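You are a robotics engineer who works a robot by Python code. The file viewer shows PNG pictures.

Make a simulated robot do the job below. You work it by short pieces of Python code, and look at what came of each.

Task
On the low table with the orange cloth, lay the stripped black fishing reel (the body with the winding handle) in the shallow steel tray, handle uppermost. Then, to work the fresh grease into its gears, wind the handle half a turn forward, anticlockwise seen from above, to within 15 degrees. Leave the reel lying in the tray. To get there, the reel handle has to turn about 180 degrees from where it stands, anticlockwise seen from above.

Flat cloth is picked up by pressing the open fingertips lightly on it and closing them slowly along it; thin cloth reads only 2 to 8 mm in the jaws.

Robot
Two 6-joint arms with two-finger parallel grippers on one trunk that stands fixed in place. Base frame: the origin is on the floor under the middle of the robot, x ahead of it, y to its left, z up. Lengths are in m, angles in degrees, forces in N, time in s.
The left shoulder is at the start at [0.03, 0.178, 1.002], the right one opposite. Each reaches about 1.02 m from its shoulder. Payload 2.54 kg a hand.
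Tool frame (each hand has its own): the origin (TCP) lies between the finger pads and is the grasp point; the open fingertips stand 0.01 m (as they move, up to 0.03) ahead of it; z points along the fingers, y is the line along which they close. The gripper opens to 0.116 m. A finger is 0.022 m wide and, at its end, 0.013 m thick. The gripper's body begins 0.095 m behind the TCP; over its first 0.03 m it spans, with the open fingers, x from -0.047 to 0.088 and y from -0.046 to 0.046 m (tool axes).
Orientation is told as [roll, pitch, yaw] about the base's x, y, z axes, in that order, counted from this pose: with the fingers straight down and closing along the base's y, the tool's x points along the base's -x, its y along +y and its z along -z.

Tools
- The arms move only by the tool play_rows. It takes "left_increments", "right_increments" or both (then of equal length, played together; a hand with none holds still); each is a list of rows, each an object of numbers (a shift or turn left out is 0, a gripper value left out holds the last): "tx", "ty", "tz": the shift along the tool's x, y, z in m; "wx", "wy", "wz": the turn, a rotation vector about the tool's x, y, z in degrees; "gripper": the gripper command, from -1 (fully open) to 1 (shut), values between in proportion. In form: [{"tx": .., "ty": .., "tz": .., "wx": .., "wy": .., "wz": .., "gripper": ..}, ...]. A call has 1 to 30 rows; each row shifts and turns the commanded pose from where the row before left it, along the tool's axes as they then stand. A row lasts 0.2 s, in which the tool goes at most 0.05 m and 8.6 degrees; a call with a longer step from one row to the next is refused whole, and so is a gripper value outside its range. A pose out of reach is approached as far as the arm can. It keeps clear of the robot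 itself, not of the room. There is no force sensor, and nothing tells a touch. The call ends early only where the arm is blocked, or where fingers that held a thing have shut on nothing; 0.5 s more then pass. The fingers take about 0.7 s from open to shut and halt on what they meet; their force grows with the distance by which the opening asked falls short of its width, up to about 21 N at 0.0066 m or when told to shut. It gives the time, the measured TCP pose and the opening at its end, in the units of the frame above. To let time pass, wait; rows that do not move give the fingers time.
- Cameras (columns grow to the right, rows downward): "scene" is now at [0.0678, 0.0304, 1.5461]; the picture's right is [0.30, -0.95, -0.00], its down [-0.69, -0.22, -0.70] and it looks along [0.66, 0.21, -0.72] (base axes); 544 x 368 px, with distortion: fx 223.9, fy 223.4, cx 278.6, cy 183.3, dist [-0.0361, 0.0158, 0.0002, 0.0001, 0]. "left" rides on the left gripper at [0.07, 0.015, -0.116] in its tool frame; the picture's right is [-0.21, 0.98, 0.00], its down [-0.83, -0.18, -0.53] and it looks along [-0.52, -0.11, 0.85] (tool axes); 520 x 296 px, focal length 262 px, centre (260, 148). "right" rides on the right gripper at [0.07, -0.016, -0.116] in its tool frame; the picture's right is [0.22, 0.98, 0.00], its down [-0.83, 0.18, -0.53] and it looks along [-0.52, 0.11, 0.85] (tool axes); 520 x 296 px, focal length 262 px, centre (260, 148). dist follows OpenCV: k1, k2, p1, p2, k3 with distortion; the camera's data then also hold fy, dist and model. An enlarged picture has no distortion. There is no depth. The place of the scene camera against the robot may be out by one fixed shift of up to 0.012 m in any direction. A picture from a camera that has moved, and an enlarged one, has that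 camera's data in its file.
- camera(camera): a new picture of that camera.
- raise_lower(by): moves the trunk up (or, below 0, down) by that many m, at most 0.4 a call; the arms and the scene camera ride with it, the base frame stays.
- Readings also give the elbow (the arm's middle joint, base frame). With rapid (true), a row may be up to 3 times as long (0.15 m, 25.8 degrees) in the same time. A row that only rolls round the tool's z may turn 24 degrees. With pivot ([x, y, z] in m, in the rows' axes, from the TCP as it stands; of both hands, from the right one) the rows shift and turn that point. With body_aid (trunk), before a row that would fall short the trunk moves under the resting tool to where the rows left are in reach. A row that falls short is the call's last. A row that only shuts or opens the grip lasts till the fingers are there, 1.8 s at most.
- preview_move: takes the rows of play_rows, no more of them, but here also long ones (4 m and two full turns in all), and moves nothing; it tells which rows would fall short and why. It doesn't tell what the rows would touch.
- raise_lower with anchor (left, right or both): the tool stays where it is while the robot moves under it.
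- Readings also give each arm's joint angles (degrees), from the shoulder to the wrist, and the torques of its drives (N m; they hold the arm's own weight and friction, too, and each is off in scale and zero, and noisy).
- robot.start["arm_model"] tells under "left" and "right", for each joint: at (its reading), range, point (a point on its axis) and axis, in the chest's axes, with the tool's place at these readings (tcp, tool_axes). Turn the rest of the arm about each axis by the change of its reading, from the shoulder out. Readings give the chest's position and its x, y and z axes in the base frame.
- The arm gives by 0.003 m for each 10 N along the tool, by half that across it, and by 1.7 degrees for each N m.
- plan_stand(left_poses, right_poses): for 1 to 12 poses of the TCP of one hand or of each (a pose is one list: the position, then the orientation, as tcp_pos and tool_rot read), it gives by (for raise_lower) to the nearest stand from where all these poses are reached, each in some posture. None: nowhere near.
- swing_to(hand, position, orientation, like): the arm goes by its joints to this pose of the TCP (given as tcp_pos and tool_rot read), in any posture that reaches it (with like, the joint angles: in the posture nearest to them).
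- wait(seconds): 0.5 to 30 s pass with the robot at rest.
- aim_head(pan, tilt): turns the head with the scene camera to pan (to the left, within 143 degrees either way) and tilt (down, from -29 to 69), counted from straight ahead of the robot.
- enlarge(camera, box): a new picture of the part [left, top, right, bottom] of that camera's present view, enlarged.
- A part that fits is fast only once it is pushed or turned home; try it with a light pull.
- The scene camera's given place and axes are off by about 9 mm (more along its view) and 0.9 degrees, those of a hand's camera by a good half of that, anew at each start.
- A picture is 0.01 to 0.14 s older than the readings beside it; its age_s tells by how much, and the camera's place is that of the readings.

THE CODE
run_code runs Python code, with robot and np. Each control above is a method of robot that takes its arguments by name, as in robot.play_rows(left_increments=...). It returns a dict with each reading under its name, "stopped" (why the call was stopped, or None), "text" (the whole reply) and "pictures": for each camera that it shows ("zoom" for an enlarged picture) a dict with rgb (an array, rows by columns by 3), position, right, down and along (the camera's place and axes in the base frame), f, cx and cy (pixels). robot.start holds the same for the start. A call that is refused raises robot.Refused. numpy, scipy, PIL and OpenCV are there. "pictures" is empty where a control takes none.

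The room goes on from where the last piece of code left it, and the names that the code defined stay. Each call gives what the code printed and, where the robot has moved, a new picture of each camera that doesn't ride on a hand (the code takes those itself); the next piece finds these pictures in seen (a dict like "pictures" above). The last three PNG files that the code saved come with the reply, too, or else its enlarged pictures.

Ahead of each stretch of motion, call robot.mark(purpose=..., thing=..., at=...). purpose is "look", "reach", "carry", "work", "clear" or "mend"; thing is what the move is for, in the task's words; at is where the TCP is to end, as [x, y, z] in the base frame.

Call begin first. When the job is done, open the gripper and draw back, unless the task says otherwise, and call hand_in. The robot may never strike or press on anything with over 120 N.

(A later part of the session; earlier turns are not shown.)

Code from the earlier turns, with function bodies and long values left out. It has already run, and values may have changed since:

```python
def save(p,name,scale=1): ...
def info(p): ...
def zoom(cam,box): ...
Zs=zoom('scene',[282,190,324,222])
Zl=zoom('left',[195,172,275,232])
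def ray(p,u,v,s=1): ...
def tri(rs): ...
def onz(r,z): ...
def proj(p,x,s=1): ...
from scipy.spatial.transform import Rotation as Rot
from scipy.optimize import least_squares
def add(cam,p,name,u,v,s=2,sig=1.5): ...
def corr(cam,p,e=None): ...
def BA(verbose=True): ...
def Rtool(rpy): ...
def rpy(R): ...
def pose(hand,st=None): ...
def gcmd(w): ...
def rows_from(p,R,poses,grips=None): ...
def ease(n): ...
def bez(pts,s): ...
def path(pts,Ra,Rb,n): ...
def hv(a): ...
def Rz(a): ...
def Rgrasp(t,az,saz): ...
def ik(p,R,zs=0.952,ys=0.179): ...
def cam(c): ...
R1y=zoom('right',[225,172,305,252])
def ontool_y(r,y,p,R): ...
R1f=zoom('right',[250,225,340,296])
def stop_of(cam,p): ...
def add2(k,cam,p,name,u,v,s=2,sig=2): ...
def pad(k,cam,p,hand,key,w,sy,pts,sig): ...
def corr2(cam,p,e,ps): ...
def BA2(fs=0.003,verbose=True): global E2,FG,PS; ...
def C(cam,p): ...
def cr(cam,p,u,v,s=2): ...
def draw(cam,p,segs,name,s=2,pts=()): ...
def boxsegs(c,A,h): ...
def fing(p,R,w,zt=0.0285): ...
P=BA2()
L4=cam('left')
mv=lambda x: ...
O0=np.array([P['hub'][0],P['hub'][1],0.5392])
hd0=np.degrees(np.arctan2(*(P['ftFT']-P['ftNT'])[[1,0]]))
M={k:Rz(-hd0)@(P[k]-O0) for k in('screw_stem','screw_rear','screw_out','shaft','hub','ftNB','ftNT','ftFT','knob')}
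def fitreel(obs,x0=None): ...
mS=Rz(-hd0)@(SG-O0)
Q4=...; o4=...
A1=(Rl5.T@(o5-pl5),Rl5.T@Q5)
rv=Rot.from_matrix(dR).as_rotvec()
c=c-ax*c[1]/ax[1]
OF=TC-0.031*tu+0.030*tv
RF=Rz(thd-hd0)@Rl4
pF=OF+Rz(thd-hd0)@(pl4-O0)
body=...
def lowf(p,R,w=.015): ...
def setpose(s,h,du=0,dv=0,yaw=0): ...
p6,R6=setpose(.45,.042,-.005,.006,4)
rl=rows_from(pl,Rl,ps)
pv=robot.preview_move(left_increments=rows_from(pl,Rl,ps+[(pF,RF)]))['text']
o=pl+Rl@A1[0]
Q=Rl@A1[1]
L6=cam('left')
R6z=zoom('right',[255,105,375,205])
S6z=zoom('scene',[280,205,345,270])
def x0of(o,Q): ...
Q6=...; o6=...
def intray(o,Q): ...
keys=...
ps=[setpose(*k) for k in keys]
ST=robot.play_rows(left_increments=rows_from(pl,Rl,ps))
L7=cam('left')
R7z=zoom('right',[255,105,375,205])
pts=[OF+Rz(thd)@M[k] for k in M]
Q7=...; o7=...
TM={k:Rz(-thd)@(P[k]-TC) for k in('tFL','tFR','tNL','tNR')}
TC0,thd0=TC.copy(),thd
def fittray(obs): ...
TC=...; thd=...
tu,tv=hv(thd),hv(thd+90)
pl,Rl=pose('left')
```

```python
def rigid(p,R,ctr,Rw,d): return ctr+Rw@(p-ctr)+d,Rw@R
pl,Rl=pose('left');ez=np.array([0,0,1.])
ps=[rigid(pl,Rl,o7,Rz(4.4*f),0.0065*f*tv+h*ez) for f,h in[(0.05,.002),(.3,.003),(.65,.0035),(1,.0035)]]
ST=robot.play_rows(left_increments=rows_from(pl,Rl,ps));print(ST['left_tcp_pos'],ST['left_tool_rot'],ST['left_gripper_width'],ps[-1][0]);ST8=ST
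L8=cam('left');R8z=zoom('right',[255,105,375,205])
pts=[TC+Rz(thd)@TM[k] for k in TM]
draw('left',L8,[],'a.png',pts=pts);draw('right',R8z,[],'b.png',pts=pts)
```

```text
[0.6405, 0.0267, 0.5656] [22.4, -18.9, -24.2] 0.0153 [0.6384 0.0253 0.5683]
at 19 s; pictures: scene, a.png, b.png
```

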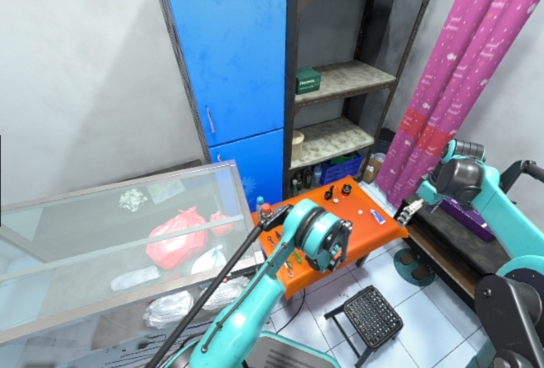

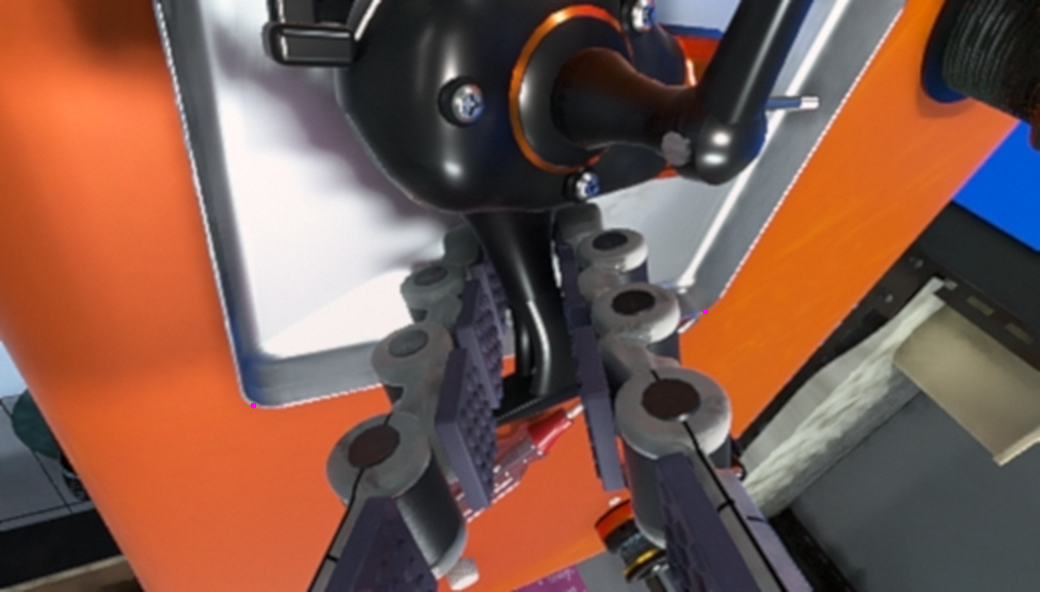

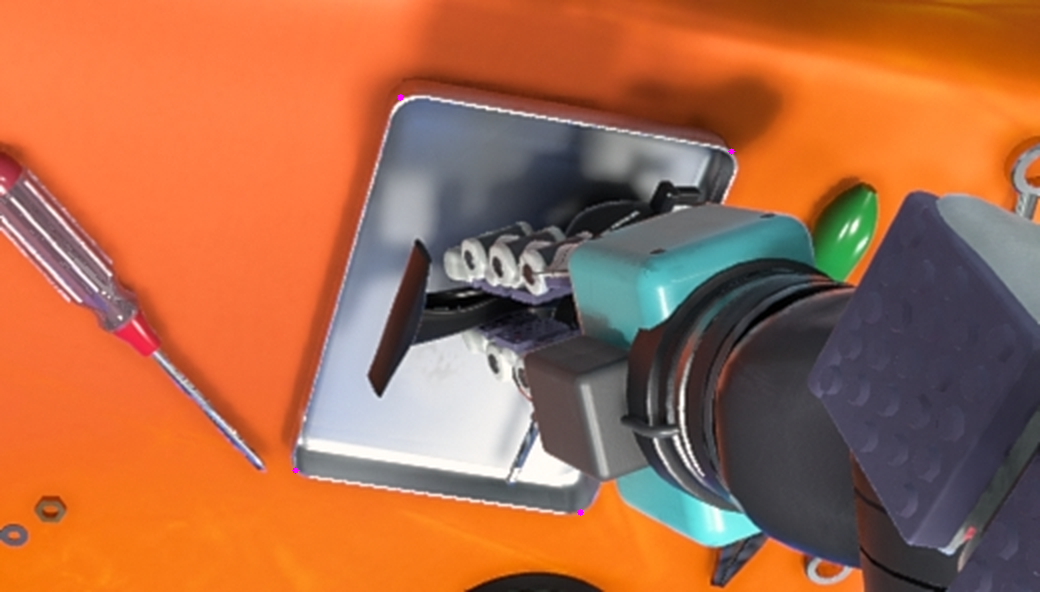

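```python
o8,Q8=fitreel([('left',L8,dict(screw_rear=(466,103),screw_stem=(587,185),screw_out=(645,12),shaft=(819,102))),('right',R8z,dict(ftNB=(418,239),ftNT=(431,261),ftFT=(379,396),ftFB=(368,374),shaft=(511,482)))],x0of(o7,Q7))
intray(o8,Q8)
pl,Rl=pose('left');print('finger low',lowf(pl,Rl))
```

```text
res mm [-0.  -0.  -0.6  0.3  0.2 -0.2 -0.9 -0.2 -0.2 -0.   0.4  0.5  0.1  0.2
 -0.6 -0.6  0.4  1.3]
origin [0.6084 0.0551 0.5477] rpy [-14.3318   4.6566  46.003 ]
shaft [ 0.0796  0.0296 -0.0006]
ftNB [-0.0453 -0.0475  0.0247]
ftNT [-0.0447 -0.0437  0.0382]
ftFT [ 0.0216 -0.0452  0.0307]
ftFB [ 0.021  -0.049   0.0172]
belly [-0.0285  0.0564  0.004 ]
lever [-0.0743  0.0523  0.0089]
finger low 0.5298921488862444
at 19 s; pictures: none, as the robot has not moved
```

```python
ctr=o8+0.016*tv+0.01*tu;ctr[2]=0.523
ps=[rigid(pl,Rl,ctr,Rot.from_rotvec(np.radians(3.5*f)*tu).as_matrix(),f*(-0.002*tu-0.001*ez)) for f in(.35,.75,1)]
print(lowf(*ps[-1]))
robot.mark(purpose='carry',thing='stripped black fishing reel',at=list(map(float,ps[-1][0])))
rl=rows_from(pl,Rl,ps)+[{},{'gripper':gcmd(0.014)},{'gripper':gcmd(0.0175)},{'gripper':gcmd(0.021)},{'gripper':gcmd(0.025)}]
ST=robot.play_rows(left_increments=rl);print(ST['text'],ps[-1][0]);ST9=ST
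L9=cam('left');R9z=zoom('right',[255,105,375,205])
draw('left',L9,[],'a.png',pts=pts);draw('right',R9z,[],'b.png',pts=pts)
```

```text
0.5250894939886778
time: 20.7
left_tcp_pos: [0.6391, 0.0238, 0.5611]
left_tool_rot: [23.6, -15.4, -24.3]
left_gripper_width: 0.025
left_joint angles: [-23.1, 68.6, 0.0, 156.8, -24.2, 75.4, 5.2]
left_joint torques: [0.81, -18.18, -0.61, -5.17, -0.79, -0.48, -0.03]
left_elbow: [0.3351, 0.0514, 1.0823]
right_tcp_pos: [0.5981, -0.2421, 0.9193]
right_tool_rot: [-0.1, -0.3, 45.0]
right_gripper_width: 0.116
right_joint angles: [6.5, 26.5, 0.0, 108.2, 0.1, 89.5, -51.5]
right_joint torques: [-2.58, -22.38, 1.38, -15.14, -0.37, -0.26, 0.13]
right_elbow: [0.187, -0.1976, 1.2675]
left joints allow a turn about the tool's z of: [170.0, -160.0]
trunk travel left (down, up): [0.0, 0.54]
chest position: [0.0025, 0.0001, 0.9516]
chest axes: [[1.0, 0.0, -0.0035], [0.0, 1.0, 0.0009], [0.0035, -0.0009, 1.0]]
head pan, tilt: [17.6, 45.8] [0.6409 0.0235 0.5609]
at 21 s; pictures: scene, a.png, b.png
```

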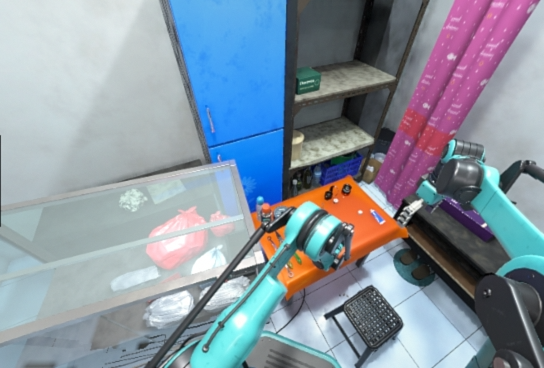

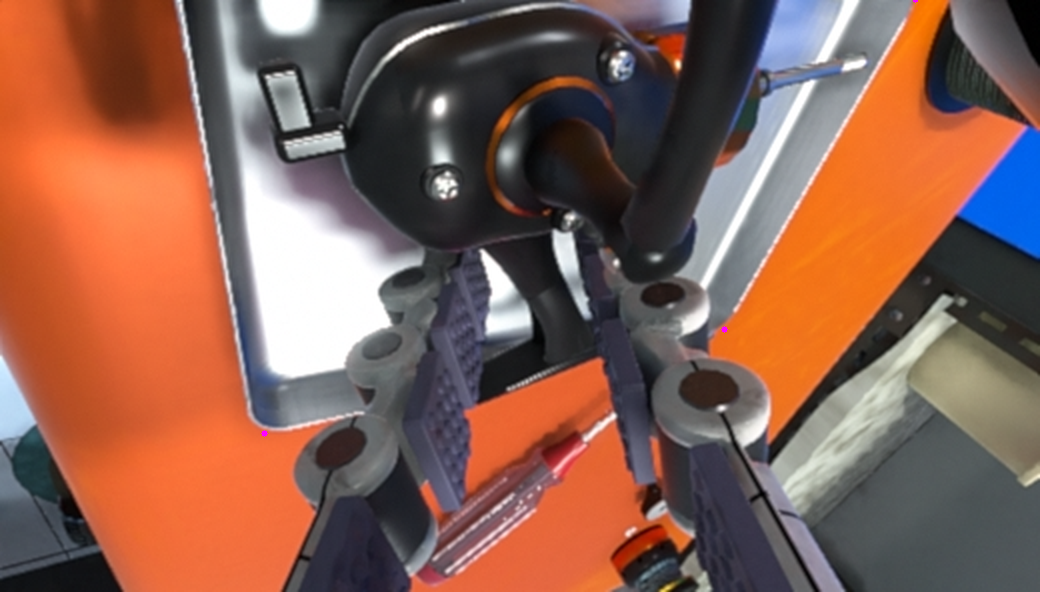

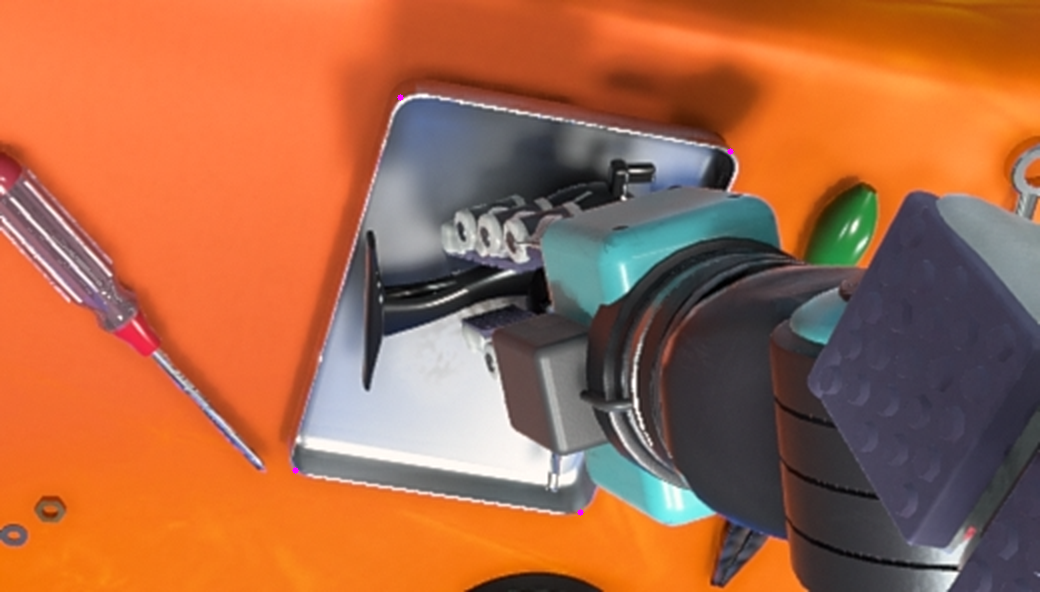

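```python
o9,Q9=fitreel([('left',L9,dict(screw_rear=(443,185),screw_stem=(569,221),screw_out=(620,63),shaft=(866,60))),('right',R9z,dict(ftNB=(371,231),ftNT=(378,253),ftFT=(367,390),shaft=(553,490)))],x0of(o8,Q8))
intray(o9,Q9)
R9y=zoom('right',[272,130,322,180]);save(R9y,'a.png',2)
R9x=zoom('right',[300,165,345,200]);save(R9x,'b.png',2)
S9z=zoom('scene',[280,205,345,270]);save(S9z,'c.png',2)
```

```text
res mm [-0.1  0.1  0.5 -0.2  0.   0.2 -0.4  0.1  0.1  0.2 -0.4 -1.   0.6  0.7
 -0.   0.1]
origin [0.6124 0.0479 0.5432] rpy [-1.2158 -0.1217 58.4088]
shaft [0.0759 0.0456 0.0034]
ftNB [-0.0309 -0.0583 -0.    ]
ftNT [-0.0316 -0.0578  0.014 ]
ftFT [ 0.0338 -0.0444  0.012 ]
ftFB [ 0.0345 -0.045  -0.0021]
belly [-0.0355  0.0488  0.0047]
lever [-0.0796  0.0347  0.0048]
at 21 s; pictures: a.png, b.png, c.png
```

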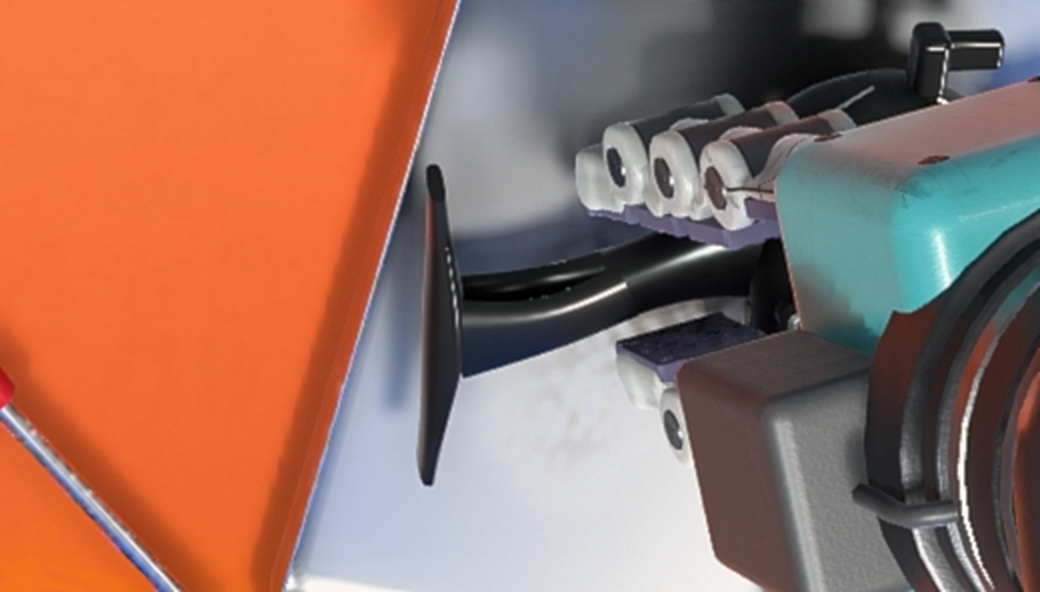

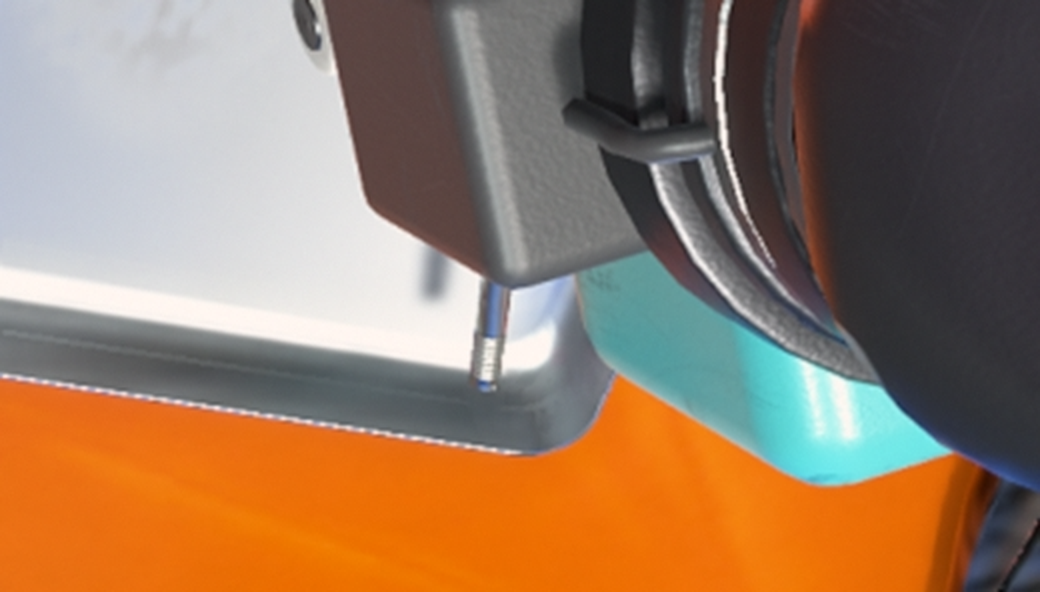

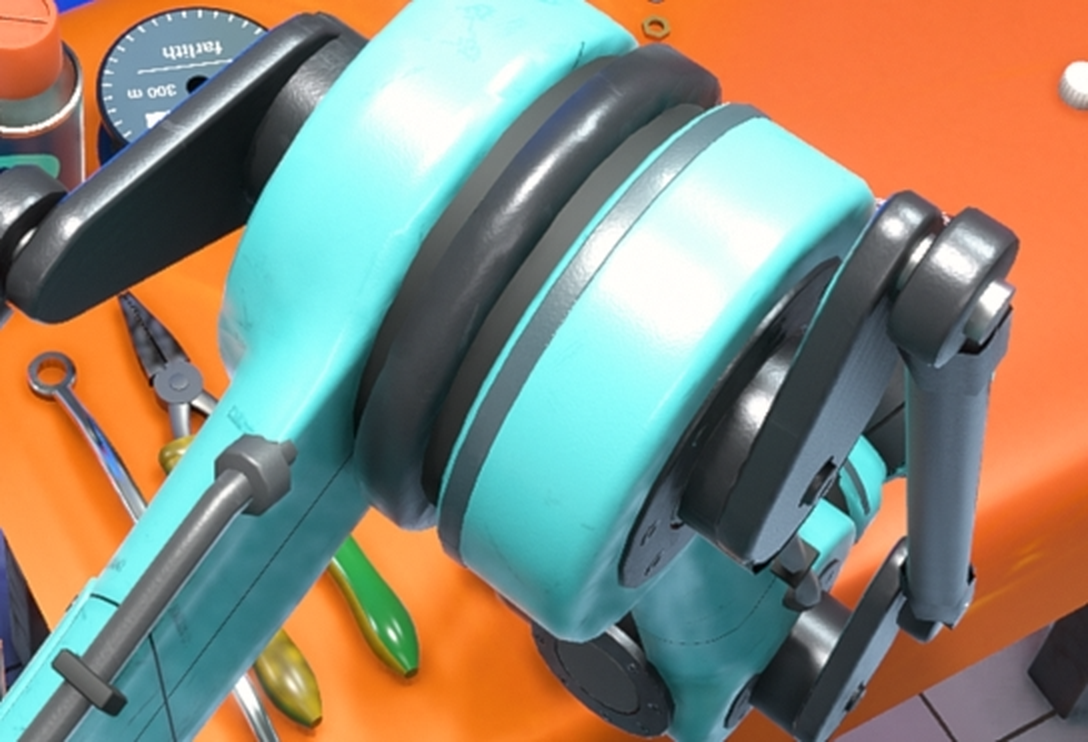

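```python
pl,Rl=pose('left')
Kc=M['knob']-[0,0,.015]
# crank arm model points
kb,_=tri([cr('scene',Zs,212,338),cr('left',Zl,722,292),cr('right',R1y,719,437)]);M['kbase']=Rz(-hd0)@(kb-O0);print(M['kbase'],_)
for nm,pic,o_,Q_ in [('L4',L4,o4,Q4),('L9',L9,o9,Q9)]:
    for d in[-10,0,10]: print(nm,d,[proj(C('left',pic),o_+Q_@Rz(d)@(M['hub']*(1-f)+M['kbase']*f),2).round() for f in(0,.3,.5,.7)])
for sy in(-1,1):
    for sx in(-1,1): print(sy,sx,Q9.T@(pl+Rl@[sx*.011,sy*.0128,.0283]-o9),Q9.T@(pl+Rl@[sx*.011,sy*.0128,.005]-o9))
print('hub',Rl.T@(o9+Q9@M['hub']-pl),'knob',Rl.T@(o9+Q9@Kc-pl))
K9=o9+Q9@Kc;print(K9)
upv=ez-Rl[:,1]*Rl[2,1];upv/=np.linalg.norm(upv);print(upv,Q9.T@upv)
RK=Rtool([0,0,-48]);pH=K9+[0,0,0.075]
ps=[(pl+upv*d,Rl) for d in(.006,.018)]+path([pl+upv*.018,pl+upv*.07+[0,0,.04],pH+[0.05,-0.03,0.03],pH],Rl,RK,9)
for p,R in ps: print(p,'knob',R.T@(K9-p),'hub',R.T@(o9+Q9@M['hub']-p))
```

```text
[-0.0183  0.0562  0.0666] [0.0009, 0.0001, 0.0009]
L4 -10 [array([675., 274.]), array([741., 199.]), array([814., 118.]), array([935., -19.])]
L4 0 [array([675., 274.]), array([717., 209.]), array([764., 136.]), array([845.,  10.])]
L4 10 [array([675., 274.]), array([692., 222.]), array([711., 163.]), array([744.,  62.])]
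L9 -10 [array([658., 248.]), array([698., 159.]), array([740.,  67.]), array([804., -77.])]
L9 0 [array([658., 248.]), array([676., 169.]), array([695.,  87.]), array([726., -44.])]
L9 10 [array([658., 248.]), array([654., 184.]), array([650., 117.]), array([644.,  10.])]
-1 -1 [-0.0045 -0.0539 -0.0103] [-0.0145 -0.0499  0.0104]
-1 1 [-0.0072 -0.0328 -0.0157] [-0.0172 -0.0288  0.005 ]
1 -1 [ 0.0184 -0.0485 -0.0003] [ 0.0085 -0.0445  0.0204]
1 1 [ 0.0157 -0.0273 -0.0057] [ 0.0058 -0.0233  0.015 ]
hub [ 0.0262  0.0251 -0.0301] knob [ 0.0709  0.04   -0.0856]
[0.5549 0.0644 0.6333]
[-0.1172 -0.3677  0.9225] [-0.3727 -0.1124  0.9211]
[0.6384 0.0216 0.5666] knob [ 0.0726  0.04   -0.0799] hub [ 0.0279  0.0251 -0.0244]
[0.637  0.0172 0.5777] knob [ 0.0761  0.04   -0.0684] hub [ 0.0314  0.0251 -0.0129]
[0.6356 0.0142 0.594 ] knob [ 0.0819  0.0328 -0.0528] hub [0.0363 0.0209 0.0026]
[0.6326 0.012  0.6182] knob [ 0.0877  0.0217 -0.029 ] hub [0.0406 0.0142 0.026 ]
[0.6269 0.0129 0.6468] knob [0.0892 0.0082 0.0003] hub [0.0407 0.0067 0.0545]
[0.6181 0.0181 0.675 ] knob [ 0.0831 -0.0043  0.0307] hub [0.0333 0.0009 0.0836]
[0.606  0.0274 0.6976] knob [ 0.0688 -0.0123  0.0568] hub [ 0.0183 -0.0001  0.1077]
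[0.5917 0.0388 0.7111] knob [ 0.0491 -0.014   0.0738] hub [-0.0017  0.0047  0.1225]
[0.577  0.0498 0.7152] knob [ 0.0285 -0.0106  0.0805] hub [-0.0221  0.0137  0.1268]
[0.564  0.0587 0.7128] knob [ 0.0113 -0.0049  0.0792] hub [-0.0389  0.0237  0.1235]
[0.5549 0.0644 0.7083] knob [0.    0.    0.075] hub [-0.0498  0.0313  0.1179]
at 21 s; pictures: none, as the robot has not moved
```

```python
robot.mark(purpose='reach',thing='reel handle',at=list(map(float,K9+[0,0,0.017])))
rl=rows_from(pl,Rl,ps,[None]*5+[gcmd(0.055)]*6)
ST=robot.play_rows(left_increments=rl);print(ST['text'],pH);ST10=ST
L10=cam('left');R10z=zoom('right',[260,110,380,205]);S10z=zoom('scene',[280,205,345,270])
pts=[o9+Q9@M[k] for k in M]
draw('left',L10,[],'a.png',pts=pts);draw('right',R10z,[],'b.png',pts=pts);draw('scene',S10z,[],'c.png',pts=pts)
```

```text
time: 23.5
left_tcp_pos: [0.556, 0.0632, 0.7109]
left_tool_rot: [0.2, -0.2, -48.1]
left_gripper_width: 0.0548
left_joint angles: [-12.3, 41.5, 0.0, 142.4, -0.2, 89.6, -35.7]
left_joint torques: [1.26, -14.88, -0.62, -6.31, 0.02, 0.09, -0.01]
left_elbow: [0.2607, 0.129, 1.219]
right_tcp_pos: [0.5981, -0.2418, 0.9194]
right_tool_rot: [-0.2, -0.3, 45.0]
right_gripper_width: 0.116
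right_joint angles: [6.5, 26.5, 0.0, 108.2, 0.1, 89.5, -51.5]
right_joint torques: [-2.56, -22.33, 1.54, -14.8, -0.32, -0.18, 0.14]
right_elbow: [0.187, -0.1976, 1.2675]
left joints allow a turn about the tool's z of: [130.0, -200.0]
trunk travel left (down, up): [0.0, 0.54]
chest position: [0.0023, 0.0004, 0.9516]
chest axes: [[1.0, 0.0, -0.0033], [0.0, 1.0, 0.0005], [0.0033, -0.0005, 1.0]]
head pan, tilt: [17.6, 45.8] [0.5549 0.0644 0.7083]
at 23 s; pictures: scene, a.png, b.png, c.png
```

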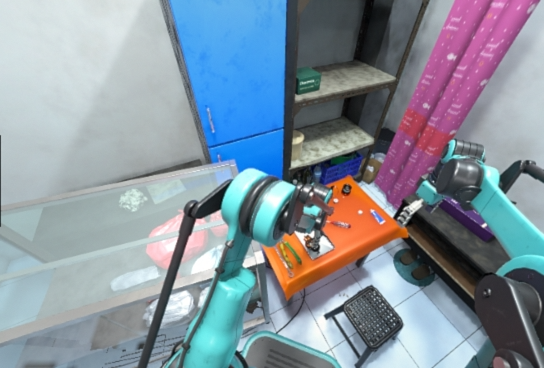

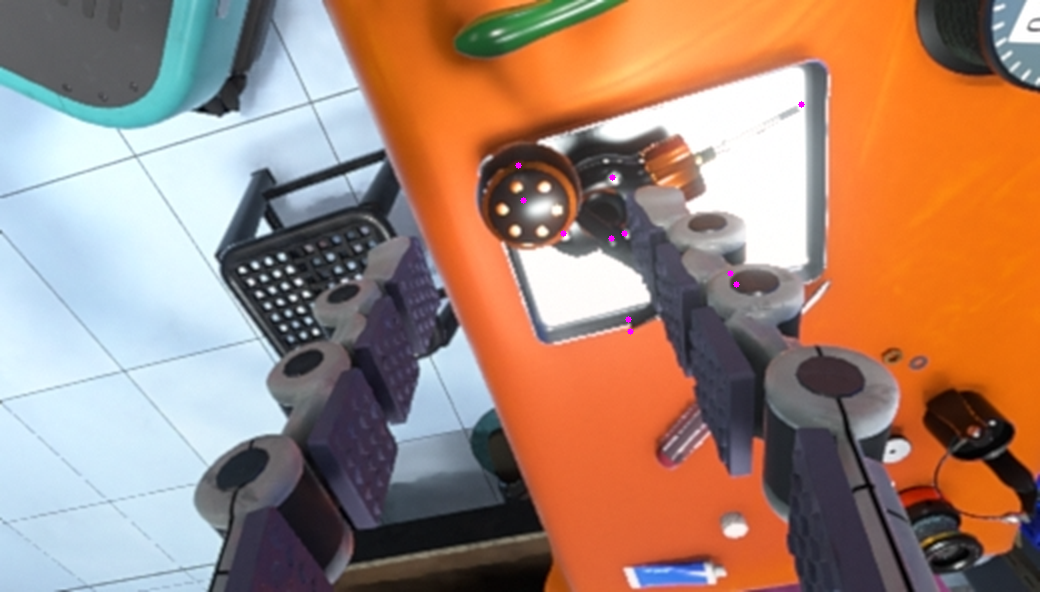

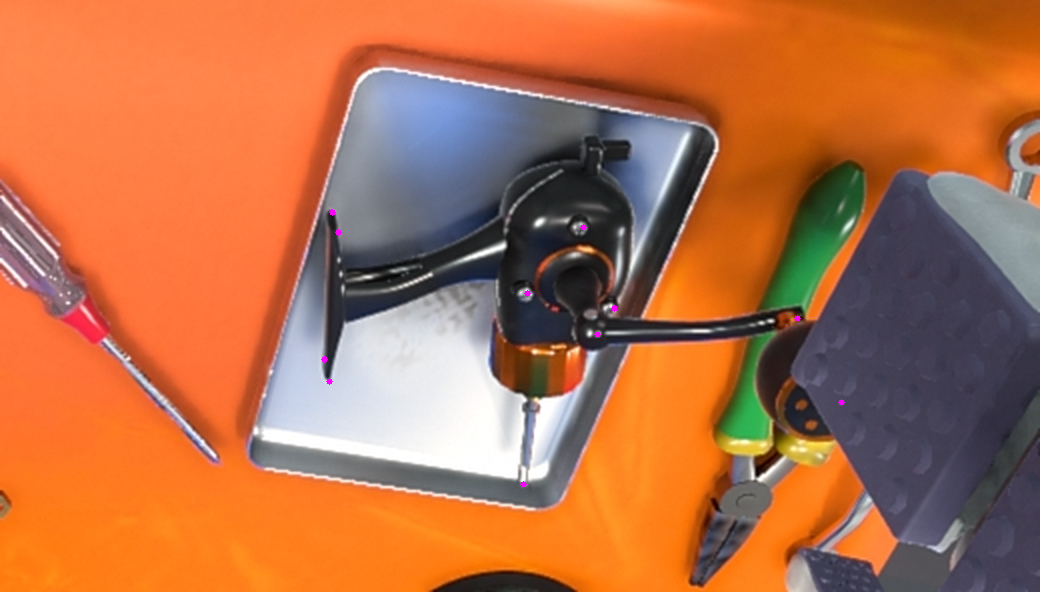

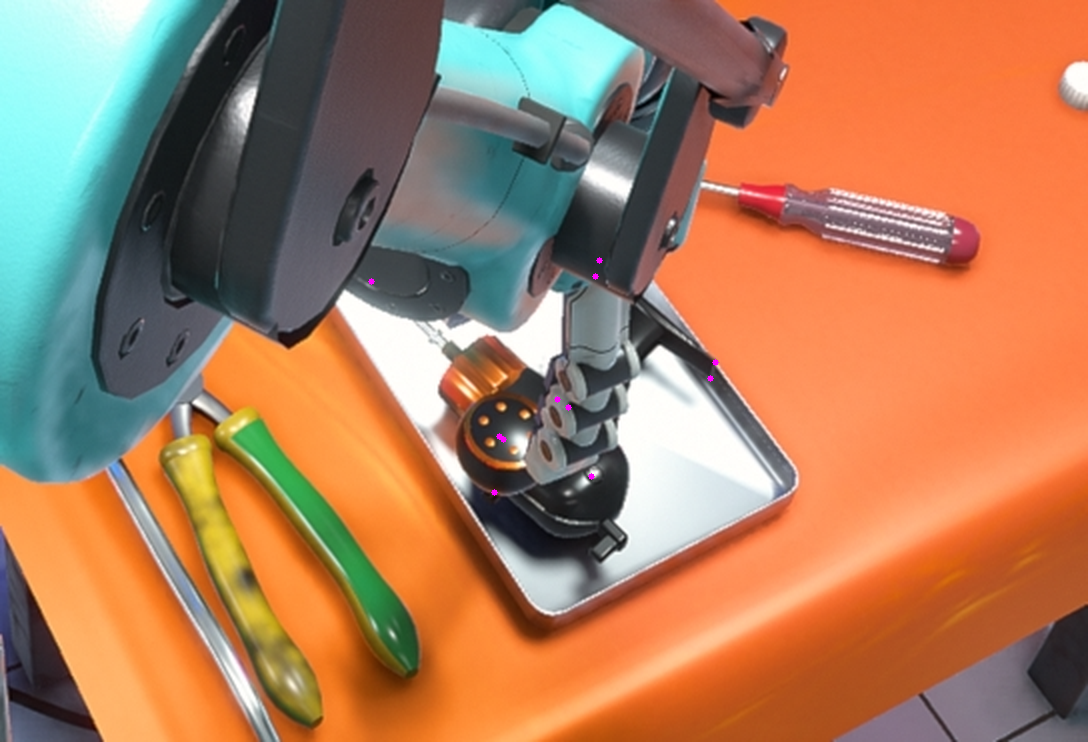

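```python
o10,Q10=fitreel([('left',L10,dict(screw_rear=(565,236),screw_out=(614,179),shaft=(800,105))),('right',R10z,dict(screw_rear=(580,228),screw_stem=(525,294),ftNB=(331,211),ftFT=(328,379),shaft=(523,484),hub=(592,333))),('scene',S10z,dict(screw_rear=(593,473)))],x0of(o9,Q9))
kt,e=tri([cr('left',L10,529.3,209.2),cr('scene',S10z,503,430),cr('right',R10z,826,406)]);print(kt,e)
for z in(.646,.648,.65): print(onz(cr('left',L10,529.3,209.2),z))
kb,e=tri([cr('right',R10z,787,319),(onz(cr('left',L10,529.3,209.2),.649),ez)]);print(kb,e)
azi=lambda v: np.degrees(np.arctan2(v[1],v[0]))
print('start rel',azi(M['knob']),np.linalg.norm(M['knob'][:2]))
m=Q10.T@(onz(cr('left',L10,529.3,209.2),.649)-o10);print('now',m,azi(m),np.linalg.norm(m[:2]))
def dots(c_,p,qs,z):
    X=np.array([onz(cr(c_,p,*q),z) for q in qs]);d=X-X.mean(0)
    return X.mean(0),np.degrees(np.angle(np.mean(np.exp(6j*np.arctan2(d[:,1],d[:,0])))))/6,np.linalg.norm(d,axis=1).mean()
print(dots('left',Zl,[(724,413),(762,432),(761,465),(718,481),(678,463),(682,429)],.6455),hd0)
print(dots('left',L10,[(517,187),(544,187),(558,209),(541,231),(514,231),(502,210)],.649))
L10z=zoom('left',[225,55,365,135]);save(L10z,'a.png',2)
# ball centre and size from the first pictures
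bc,e=tri([cr('left',Zl,722,403),cr('scene',Zs,221,248),cr('right',R1f,503,118)]);print(bc,e,bc-P['knob'],'dia',184/2/Zl['f']*((bc-Zl['position'])@Zl['along']-.017))
```

```text
res mm [-0.4 -0.4 -0.8  0.2  0.4 -0.3 -0.   0.1 -0.4 -0.2 -0.3 -0.  -0.3 -0.
 -0.  -0.   0.   0.9 -0.1  0.2]
origin [0.6129 0.0474 0.5439] rpy [ 0.0434  0.2418 58.6584]
[0.5581 0.0632 0.6484] [0.0006, 0.0008, 0.0008]
[0.5585 0.0617 0.646 ]
[0.5581 0.0625 0.648 ]
[0.5576 0.0632 0.65  ]
[0.5571 0.0628 0.6065] [0.0008, 0.0008]
start rel 105.89472527805889 0.057882830307472787
now [-0.0159  0.0551  0.105 ] 106.08318321006854 0.057374054281714396
(array([0.8026, 0.2242, 0.6455]), np.float64(-15.607121979789412), np.float64(0.009270420646026114)) 13.38301898608197
(array([0.5579, 0.0627, 0.649 ]), np.float64(28.231874686825083), np.float64(0.009049716480728717))
[0.8008 0.2243 0.6345] [0.0009, 0.0008, 0.0016] [-0.0012 -0.0004 -0.011 ] dia 0.036433102428140095
at 23 s; pictures: a.png
```

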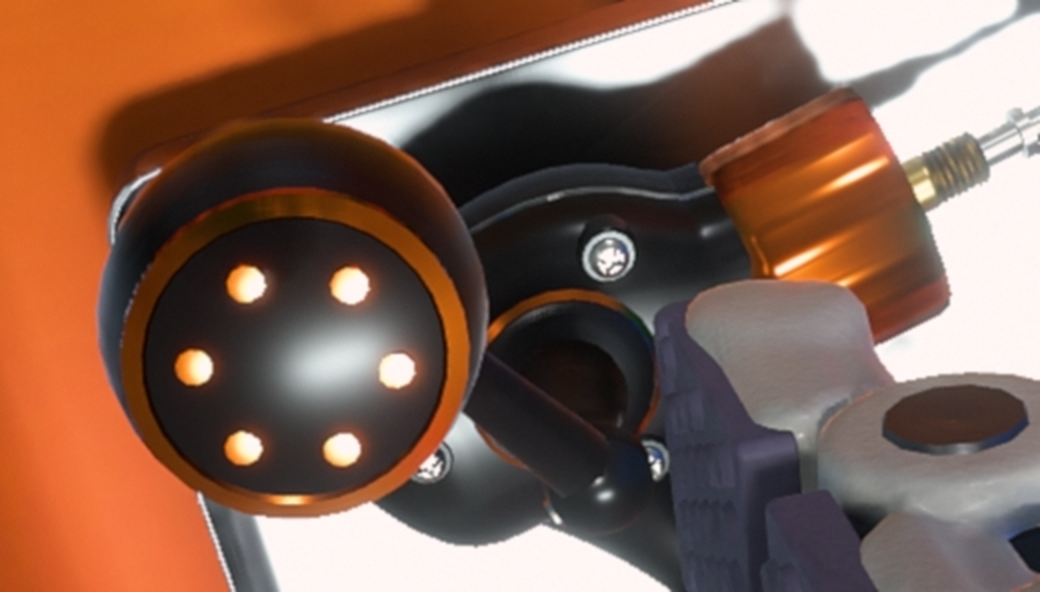

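```python
pl,Rl=pose('left')
KC=np.array([0.5578,0.0629,0.6365]);pK=KC+[0,0,0.0175]
robot.mark(purpose='reach',thing='reel handle',at=list(map(float,pK)))
ST=robot.play_rows(left_increments=rows_from(pl,Rl,path([pl,pK],Rl,RK,5),[None,None,None,gcmd(0.048),None]));pl,Rl=pose('left');print(pl-pK)
rl=rows_from(pl,Rl,[(pK,Rl)] if np.linalg.norm(pl-pK)>0.002 else [(pl,Rl)],[gcmd(0.04)])+[{'gripper':gcmd(0.035)},{'gripper':gcmd(0.030)}]
ST=robot.play_rows(left_increments=rl);pl,Rl=pose('left');print(pl-pK,ST['left_gripper_width']);ST11=ST
L11=cam('left');R11z=zoom('right',[260,110,380,205])
pts=[o10+Q10@M[k] for k in M]
draw('left',L11,[],'a.png',pts=pts);draw('right',R11z,[],'b.png',pts=pts)
```

```text
[-0.0001  0.0013 -0.0021]
[-0.0004  0.0018 -0.0003] 0.0348
at 26 s; pictures: scene, a.png, b.png
```

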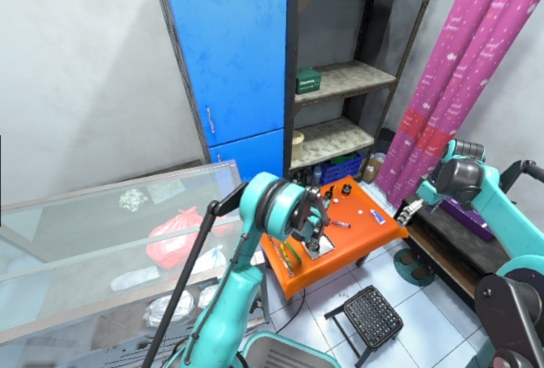

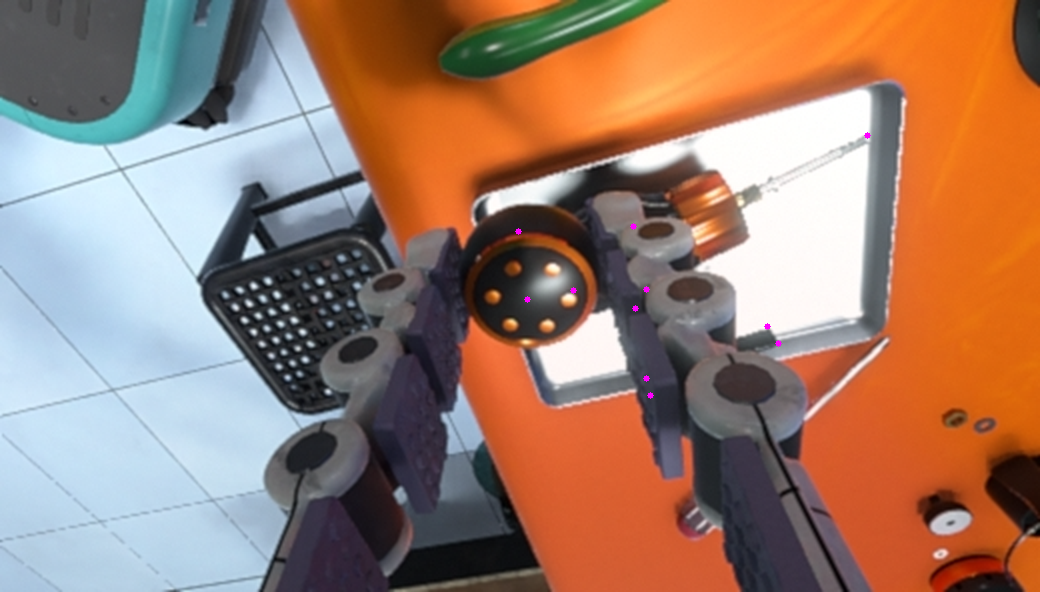

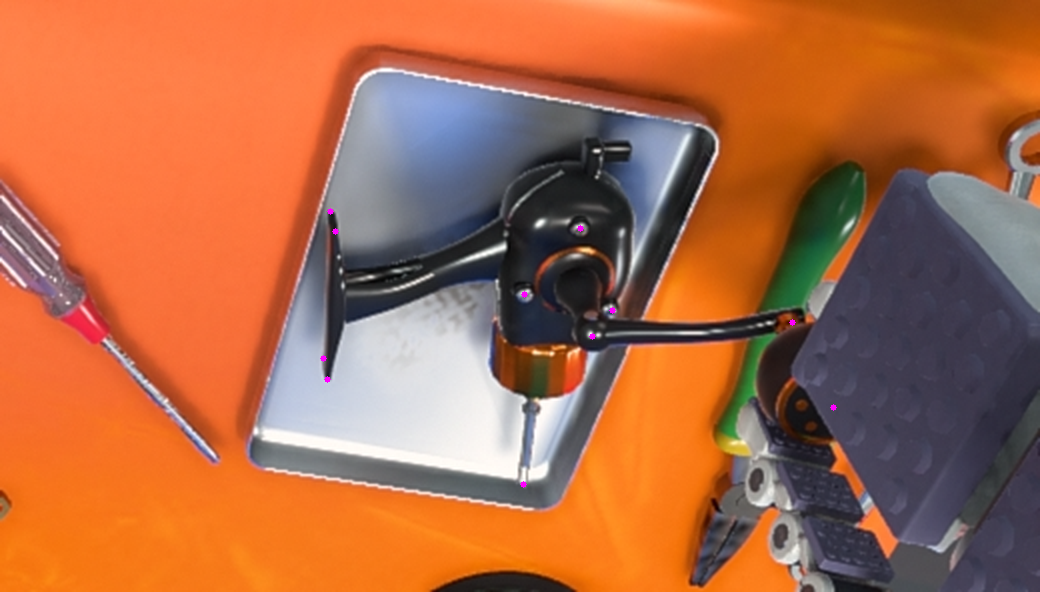

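```python
pW,RW=pose('left');AX=o10+Q10@M['hub']+[0,0.0005,0]
def wind(a): return rigid(pW,RW,AX,Rz(a),np.zeros(3))
print(robot.preview_move(left_increments=rows_from(pW,RW,[wind(a) for a in np.arange(8,201,8)]))['text'])
robot.mark(purpose='work',thing='reel handle',at=list(map(float,wind(180)[0])))
ST=robot.play_rows(left_increments=rows_from(pW,RW,[wind(a) for a in(2,6,10.5,14)]));pl,Rl=pose('left');print(pl-wind(14)[0],ST['left_tool_rot'],ST['left_gripper_width'])
L12=cam('left');R12z=zoom('right',[260,110,380,205])
def mp(o,Q,a): return [o+Q@(Rz(a)@M[k] if k[0]=='k' else M[k]) for k in M]
draw('left',L12,[],'a.png',pts=mp(o10,Q10,14));draw('right',R12z,[],'b.png',pts=mp(o10,Q10,14))
```

```text
every row is in reach
[-0.0003 -0.0005  0.0004] [0.1, 0.3, -33.9] 0.0348
at 27 s; pictures: scene, a.png, b.png
```

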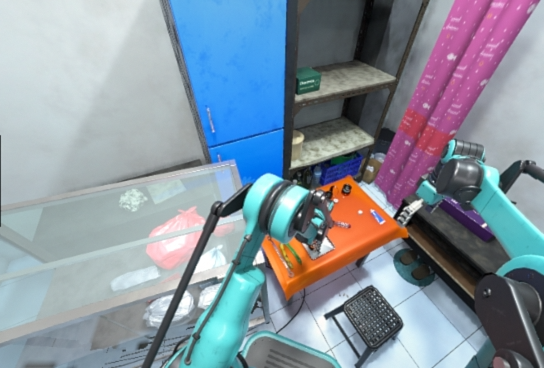

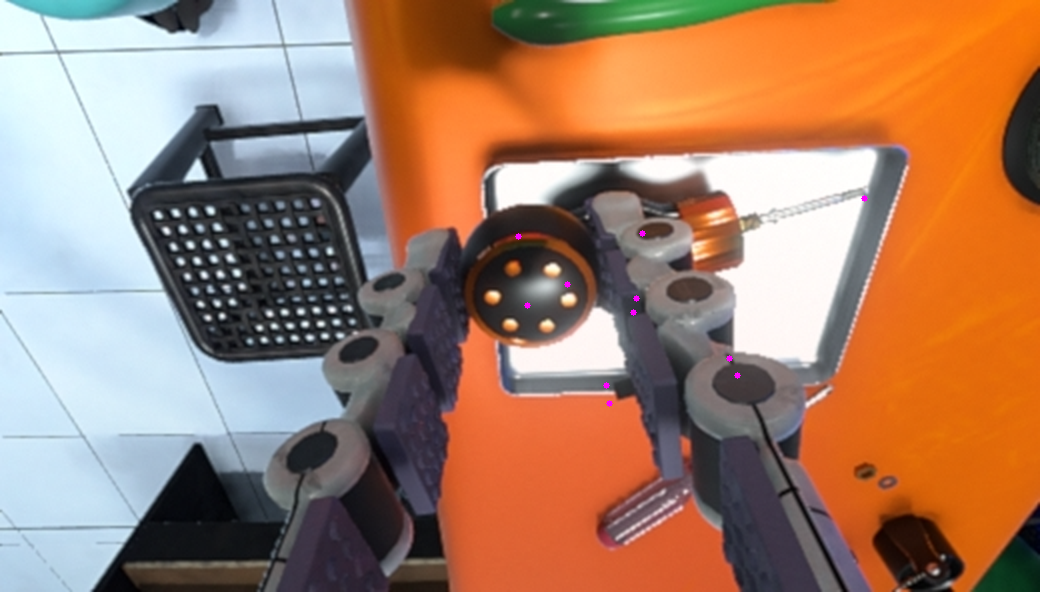

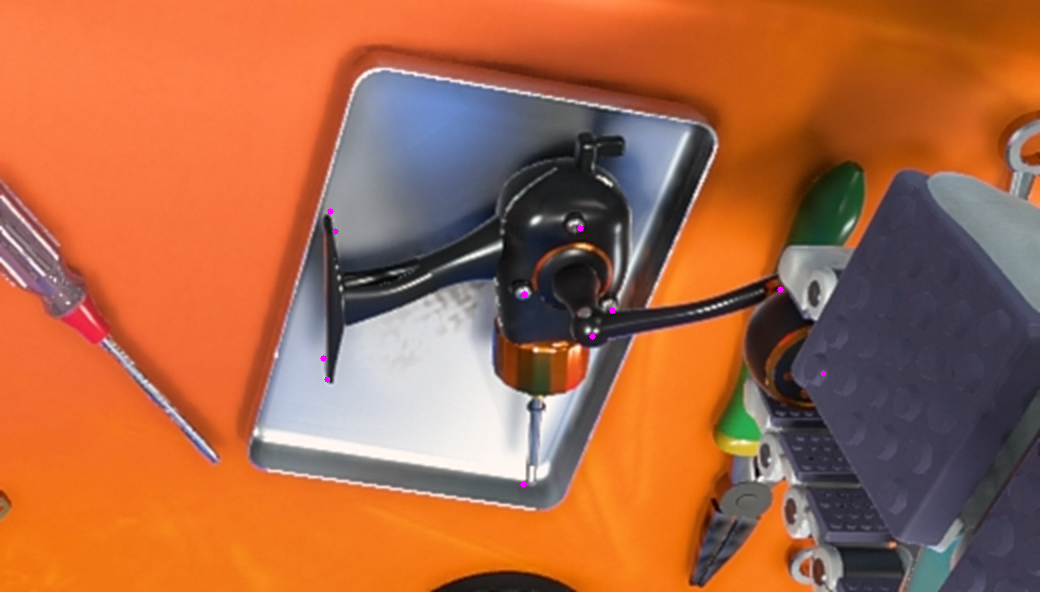

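```python
o12,Q12=fitreel([('left',L12,dict(shaft=(867,191),ftNT=(618,400))),('right',R12z,dict(screw_rear=(575,223),screw_stem=(522,291),screw_out=(611,305),ftNB=(326,215),ftFT=(331,383),shaft=(532,482),hub=(589,330)))],x0of(o10,Q10));intray(o12,Q12)
def windrows(a0,a1,n,d=np.zeros(3)):
    s=ease(n);ps=[(wind(a0+(a1-a0)*f)[0]+d*f,wind(a0+(a1-a0)*f)[1]) for f in s]
    return rows_from(*wind(a0),ps)
ST=robot.play_rows(left_increments=windrows(14,55,8,0.0015*tv-0.0005*ez));pl,Rl=pose('left');print(pl-wind(55)[0],ST['left_tool_rot'],ST['left_gripper_width'])
L13=cam('left');R13z=zoom('right',[260,110,380,205])
draw('left',L13,[],'a.png',pts=mp(o10,Q10,55));draw('right',R13z,[],'b.png',pts=mp(o10,Q10,55))
```

```text
res mm [-0.8 -0.8 -1.4 -0.3 -0.3  0.4 -0.2  0.2 -0.4 -0.1 -0.   0.5 -0.2  0.5
 -0.1  0.9  0.1 -0. ]
origin [0.6137 0.0476 0.5411] rpy [-0.1485 -0.9486 60.8367]
shaft [0.0757 0.049  0.0027]
ftNB [-0.0265 -0.0592 -0.004 ]
ftNT [-0.0274 -0.059   0.0101]
ftFT [ 0.0374 -0.0429  0.009 ]
ftFB [ 0.0383 -0.0431 -0.0051]
belly [-0.0358  0.0475  0.003 ]
lever [-0.0792  0.0315  0.0022]
[ 0.     -0.0015 -0.0002] [-0.2, 0.0, 7.1] 0.0348
at 30 s; pictures: scene, a.png, b.png
```

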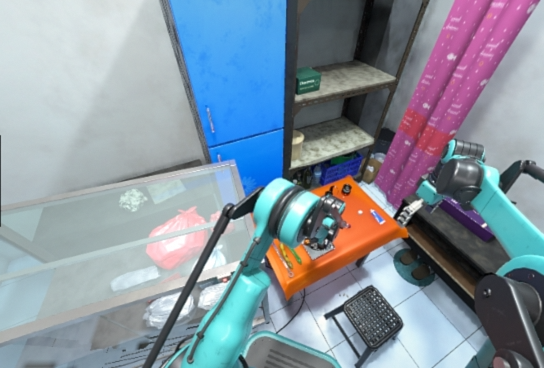

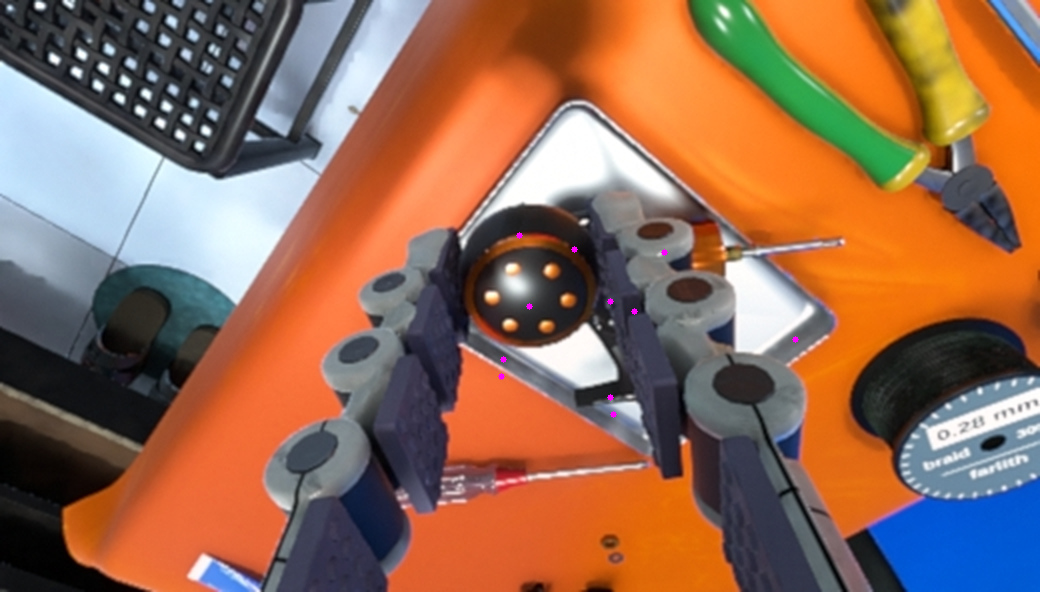

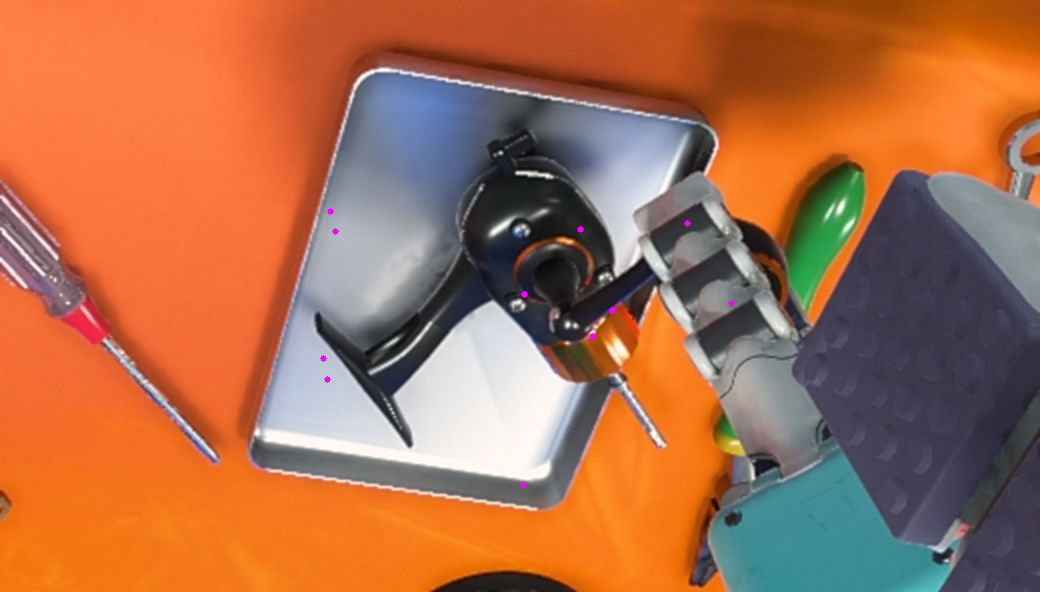

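```python
ST13=ST
o13,Q13=fitreel([('left',L13,dict(shaft=(845,242),ftNT=(577,407),ftNB=(576,389))),('right',R13z,dict(screw_rear=(521,229),screw_stem=(517,305),screw_out=(605,278),ftNB=(317,312),ftNT=(318,331),ftFT=(411,446),shaft=(663,445),hub=(570,324)))],x0of(o12,Rz(90)));intray(o13,Q13)
pl,Rl=pose('left');kc=pl+Rl@RW.T@(KC-pW);m=Q13.T@(kc-o13);print('rel',m,azi(m),np.linalg.norm(m[:2]))
print(ST['text'])
R13y=zoom('right',[305,135,355,195]);save(R13y,'a.png',2)
S13z=zoom('scene',[250,165,400,290]);save(S13z,'b.png',2)
save(cam('right'),'c.png',2)
```

```text
res mm [-0.2 -0.8 -0.7 -0.6 -0.6 -0.4 -0.2 -0.  -0.4 -0.5  0.1 -0.2  0.   0.3
  0.8  0.7 -0.6  0.8 -0.1  0.6 -0.2  0.5]
origin [0.6179 0.0419 0.5417] rpy [-0.0189 -0.8877 91.5844]
shaft [0.0474 0.0928 0.0032]
ftNB [ 0.0148 -0.0525 -0.0035]
ftNT [ 0.014  -0.0528  0.0105]
ftFT [ 0.0614 -0.0058  0.0094]
ftFB [ 0.0622 -0.0055 -0.0047]
belly [-0.0477  0.0345  0.0037]
lever [-0.0768 -0.0014  0.003 ]
rel [-0.0293  0.0495  0.0951] 120.59840346451632 0.05746461311948298
time: 30.0
left_tcp_pos: [0.5675, 0.0105, 0.6535]
left_tool_rot: [-0.2, 0.0, 7.1]
left_gripper_width: 0.0348
left_joint angles: [-17.3, 51.6, 0.0, 145.9, 0.1, 89.9, 24.5]
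left_joint torques: [1.0, -16.28, -0.79, -6.15, -0.07, -0.17, -0.02]
left_elbow: [0.2942, 0.0937, 1.1697]
right_tcp_pos: [0.5981, -0.242, 0.9193]
right_tool_rot: [-0.2, -0.3, 45.0]
right_gripper_width: 0.116
right_joint angles: [6.5, 26.5, 0.0, 108.2, 0.1, 89.5, -51.5]
right_joint torques: [-2.02, -22.21, 1.77, -14.56, -0.35, -0.24, 0.21]
right_elbow: [0.187, -0.1976, 1.2675]
left joints allow a turn about the tool's z of: [190.0, -140.0]
trunk travel left (down, up): [0.0, 0.54]
chest position: [0.0023, 0.0002, 0.9516]
chest axes: [[1.0, 0.0, -0.0032], [0.0, 1.0, 0.0007], [0.0032, -0.0007, 1.0]]
head pan, tilt: [17.6, 45.8]
at 30 s; pictures: a.png, b.png, c.png
```

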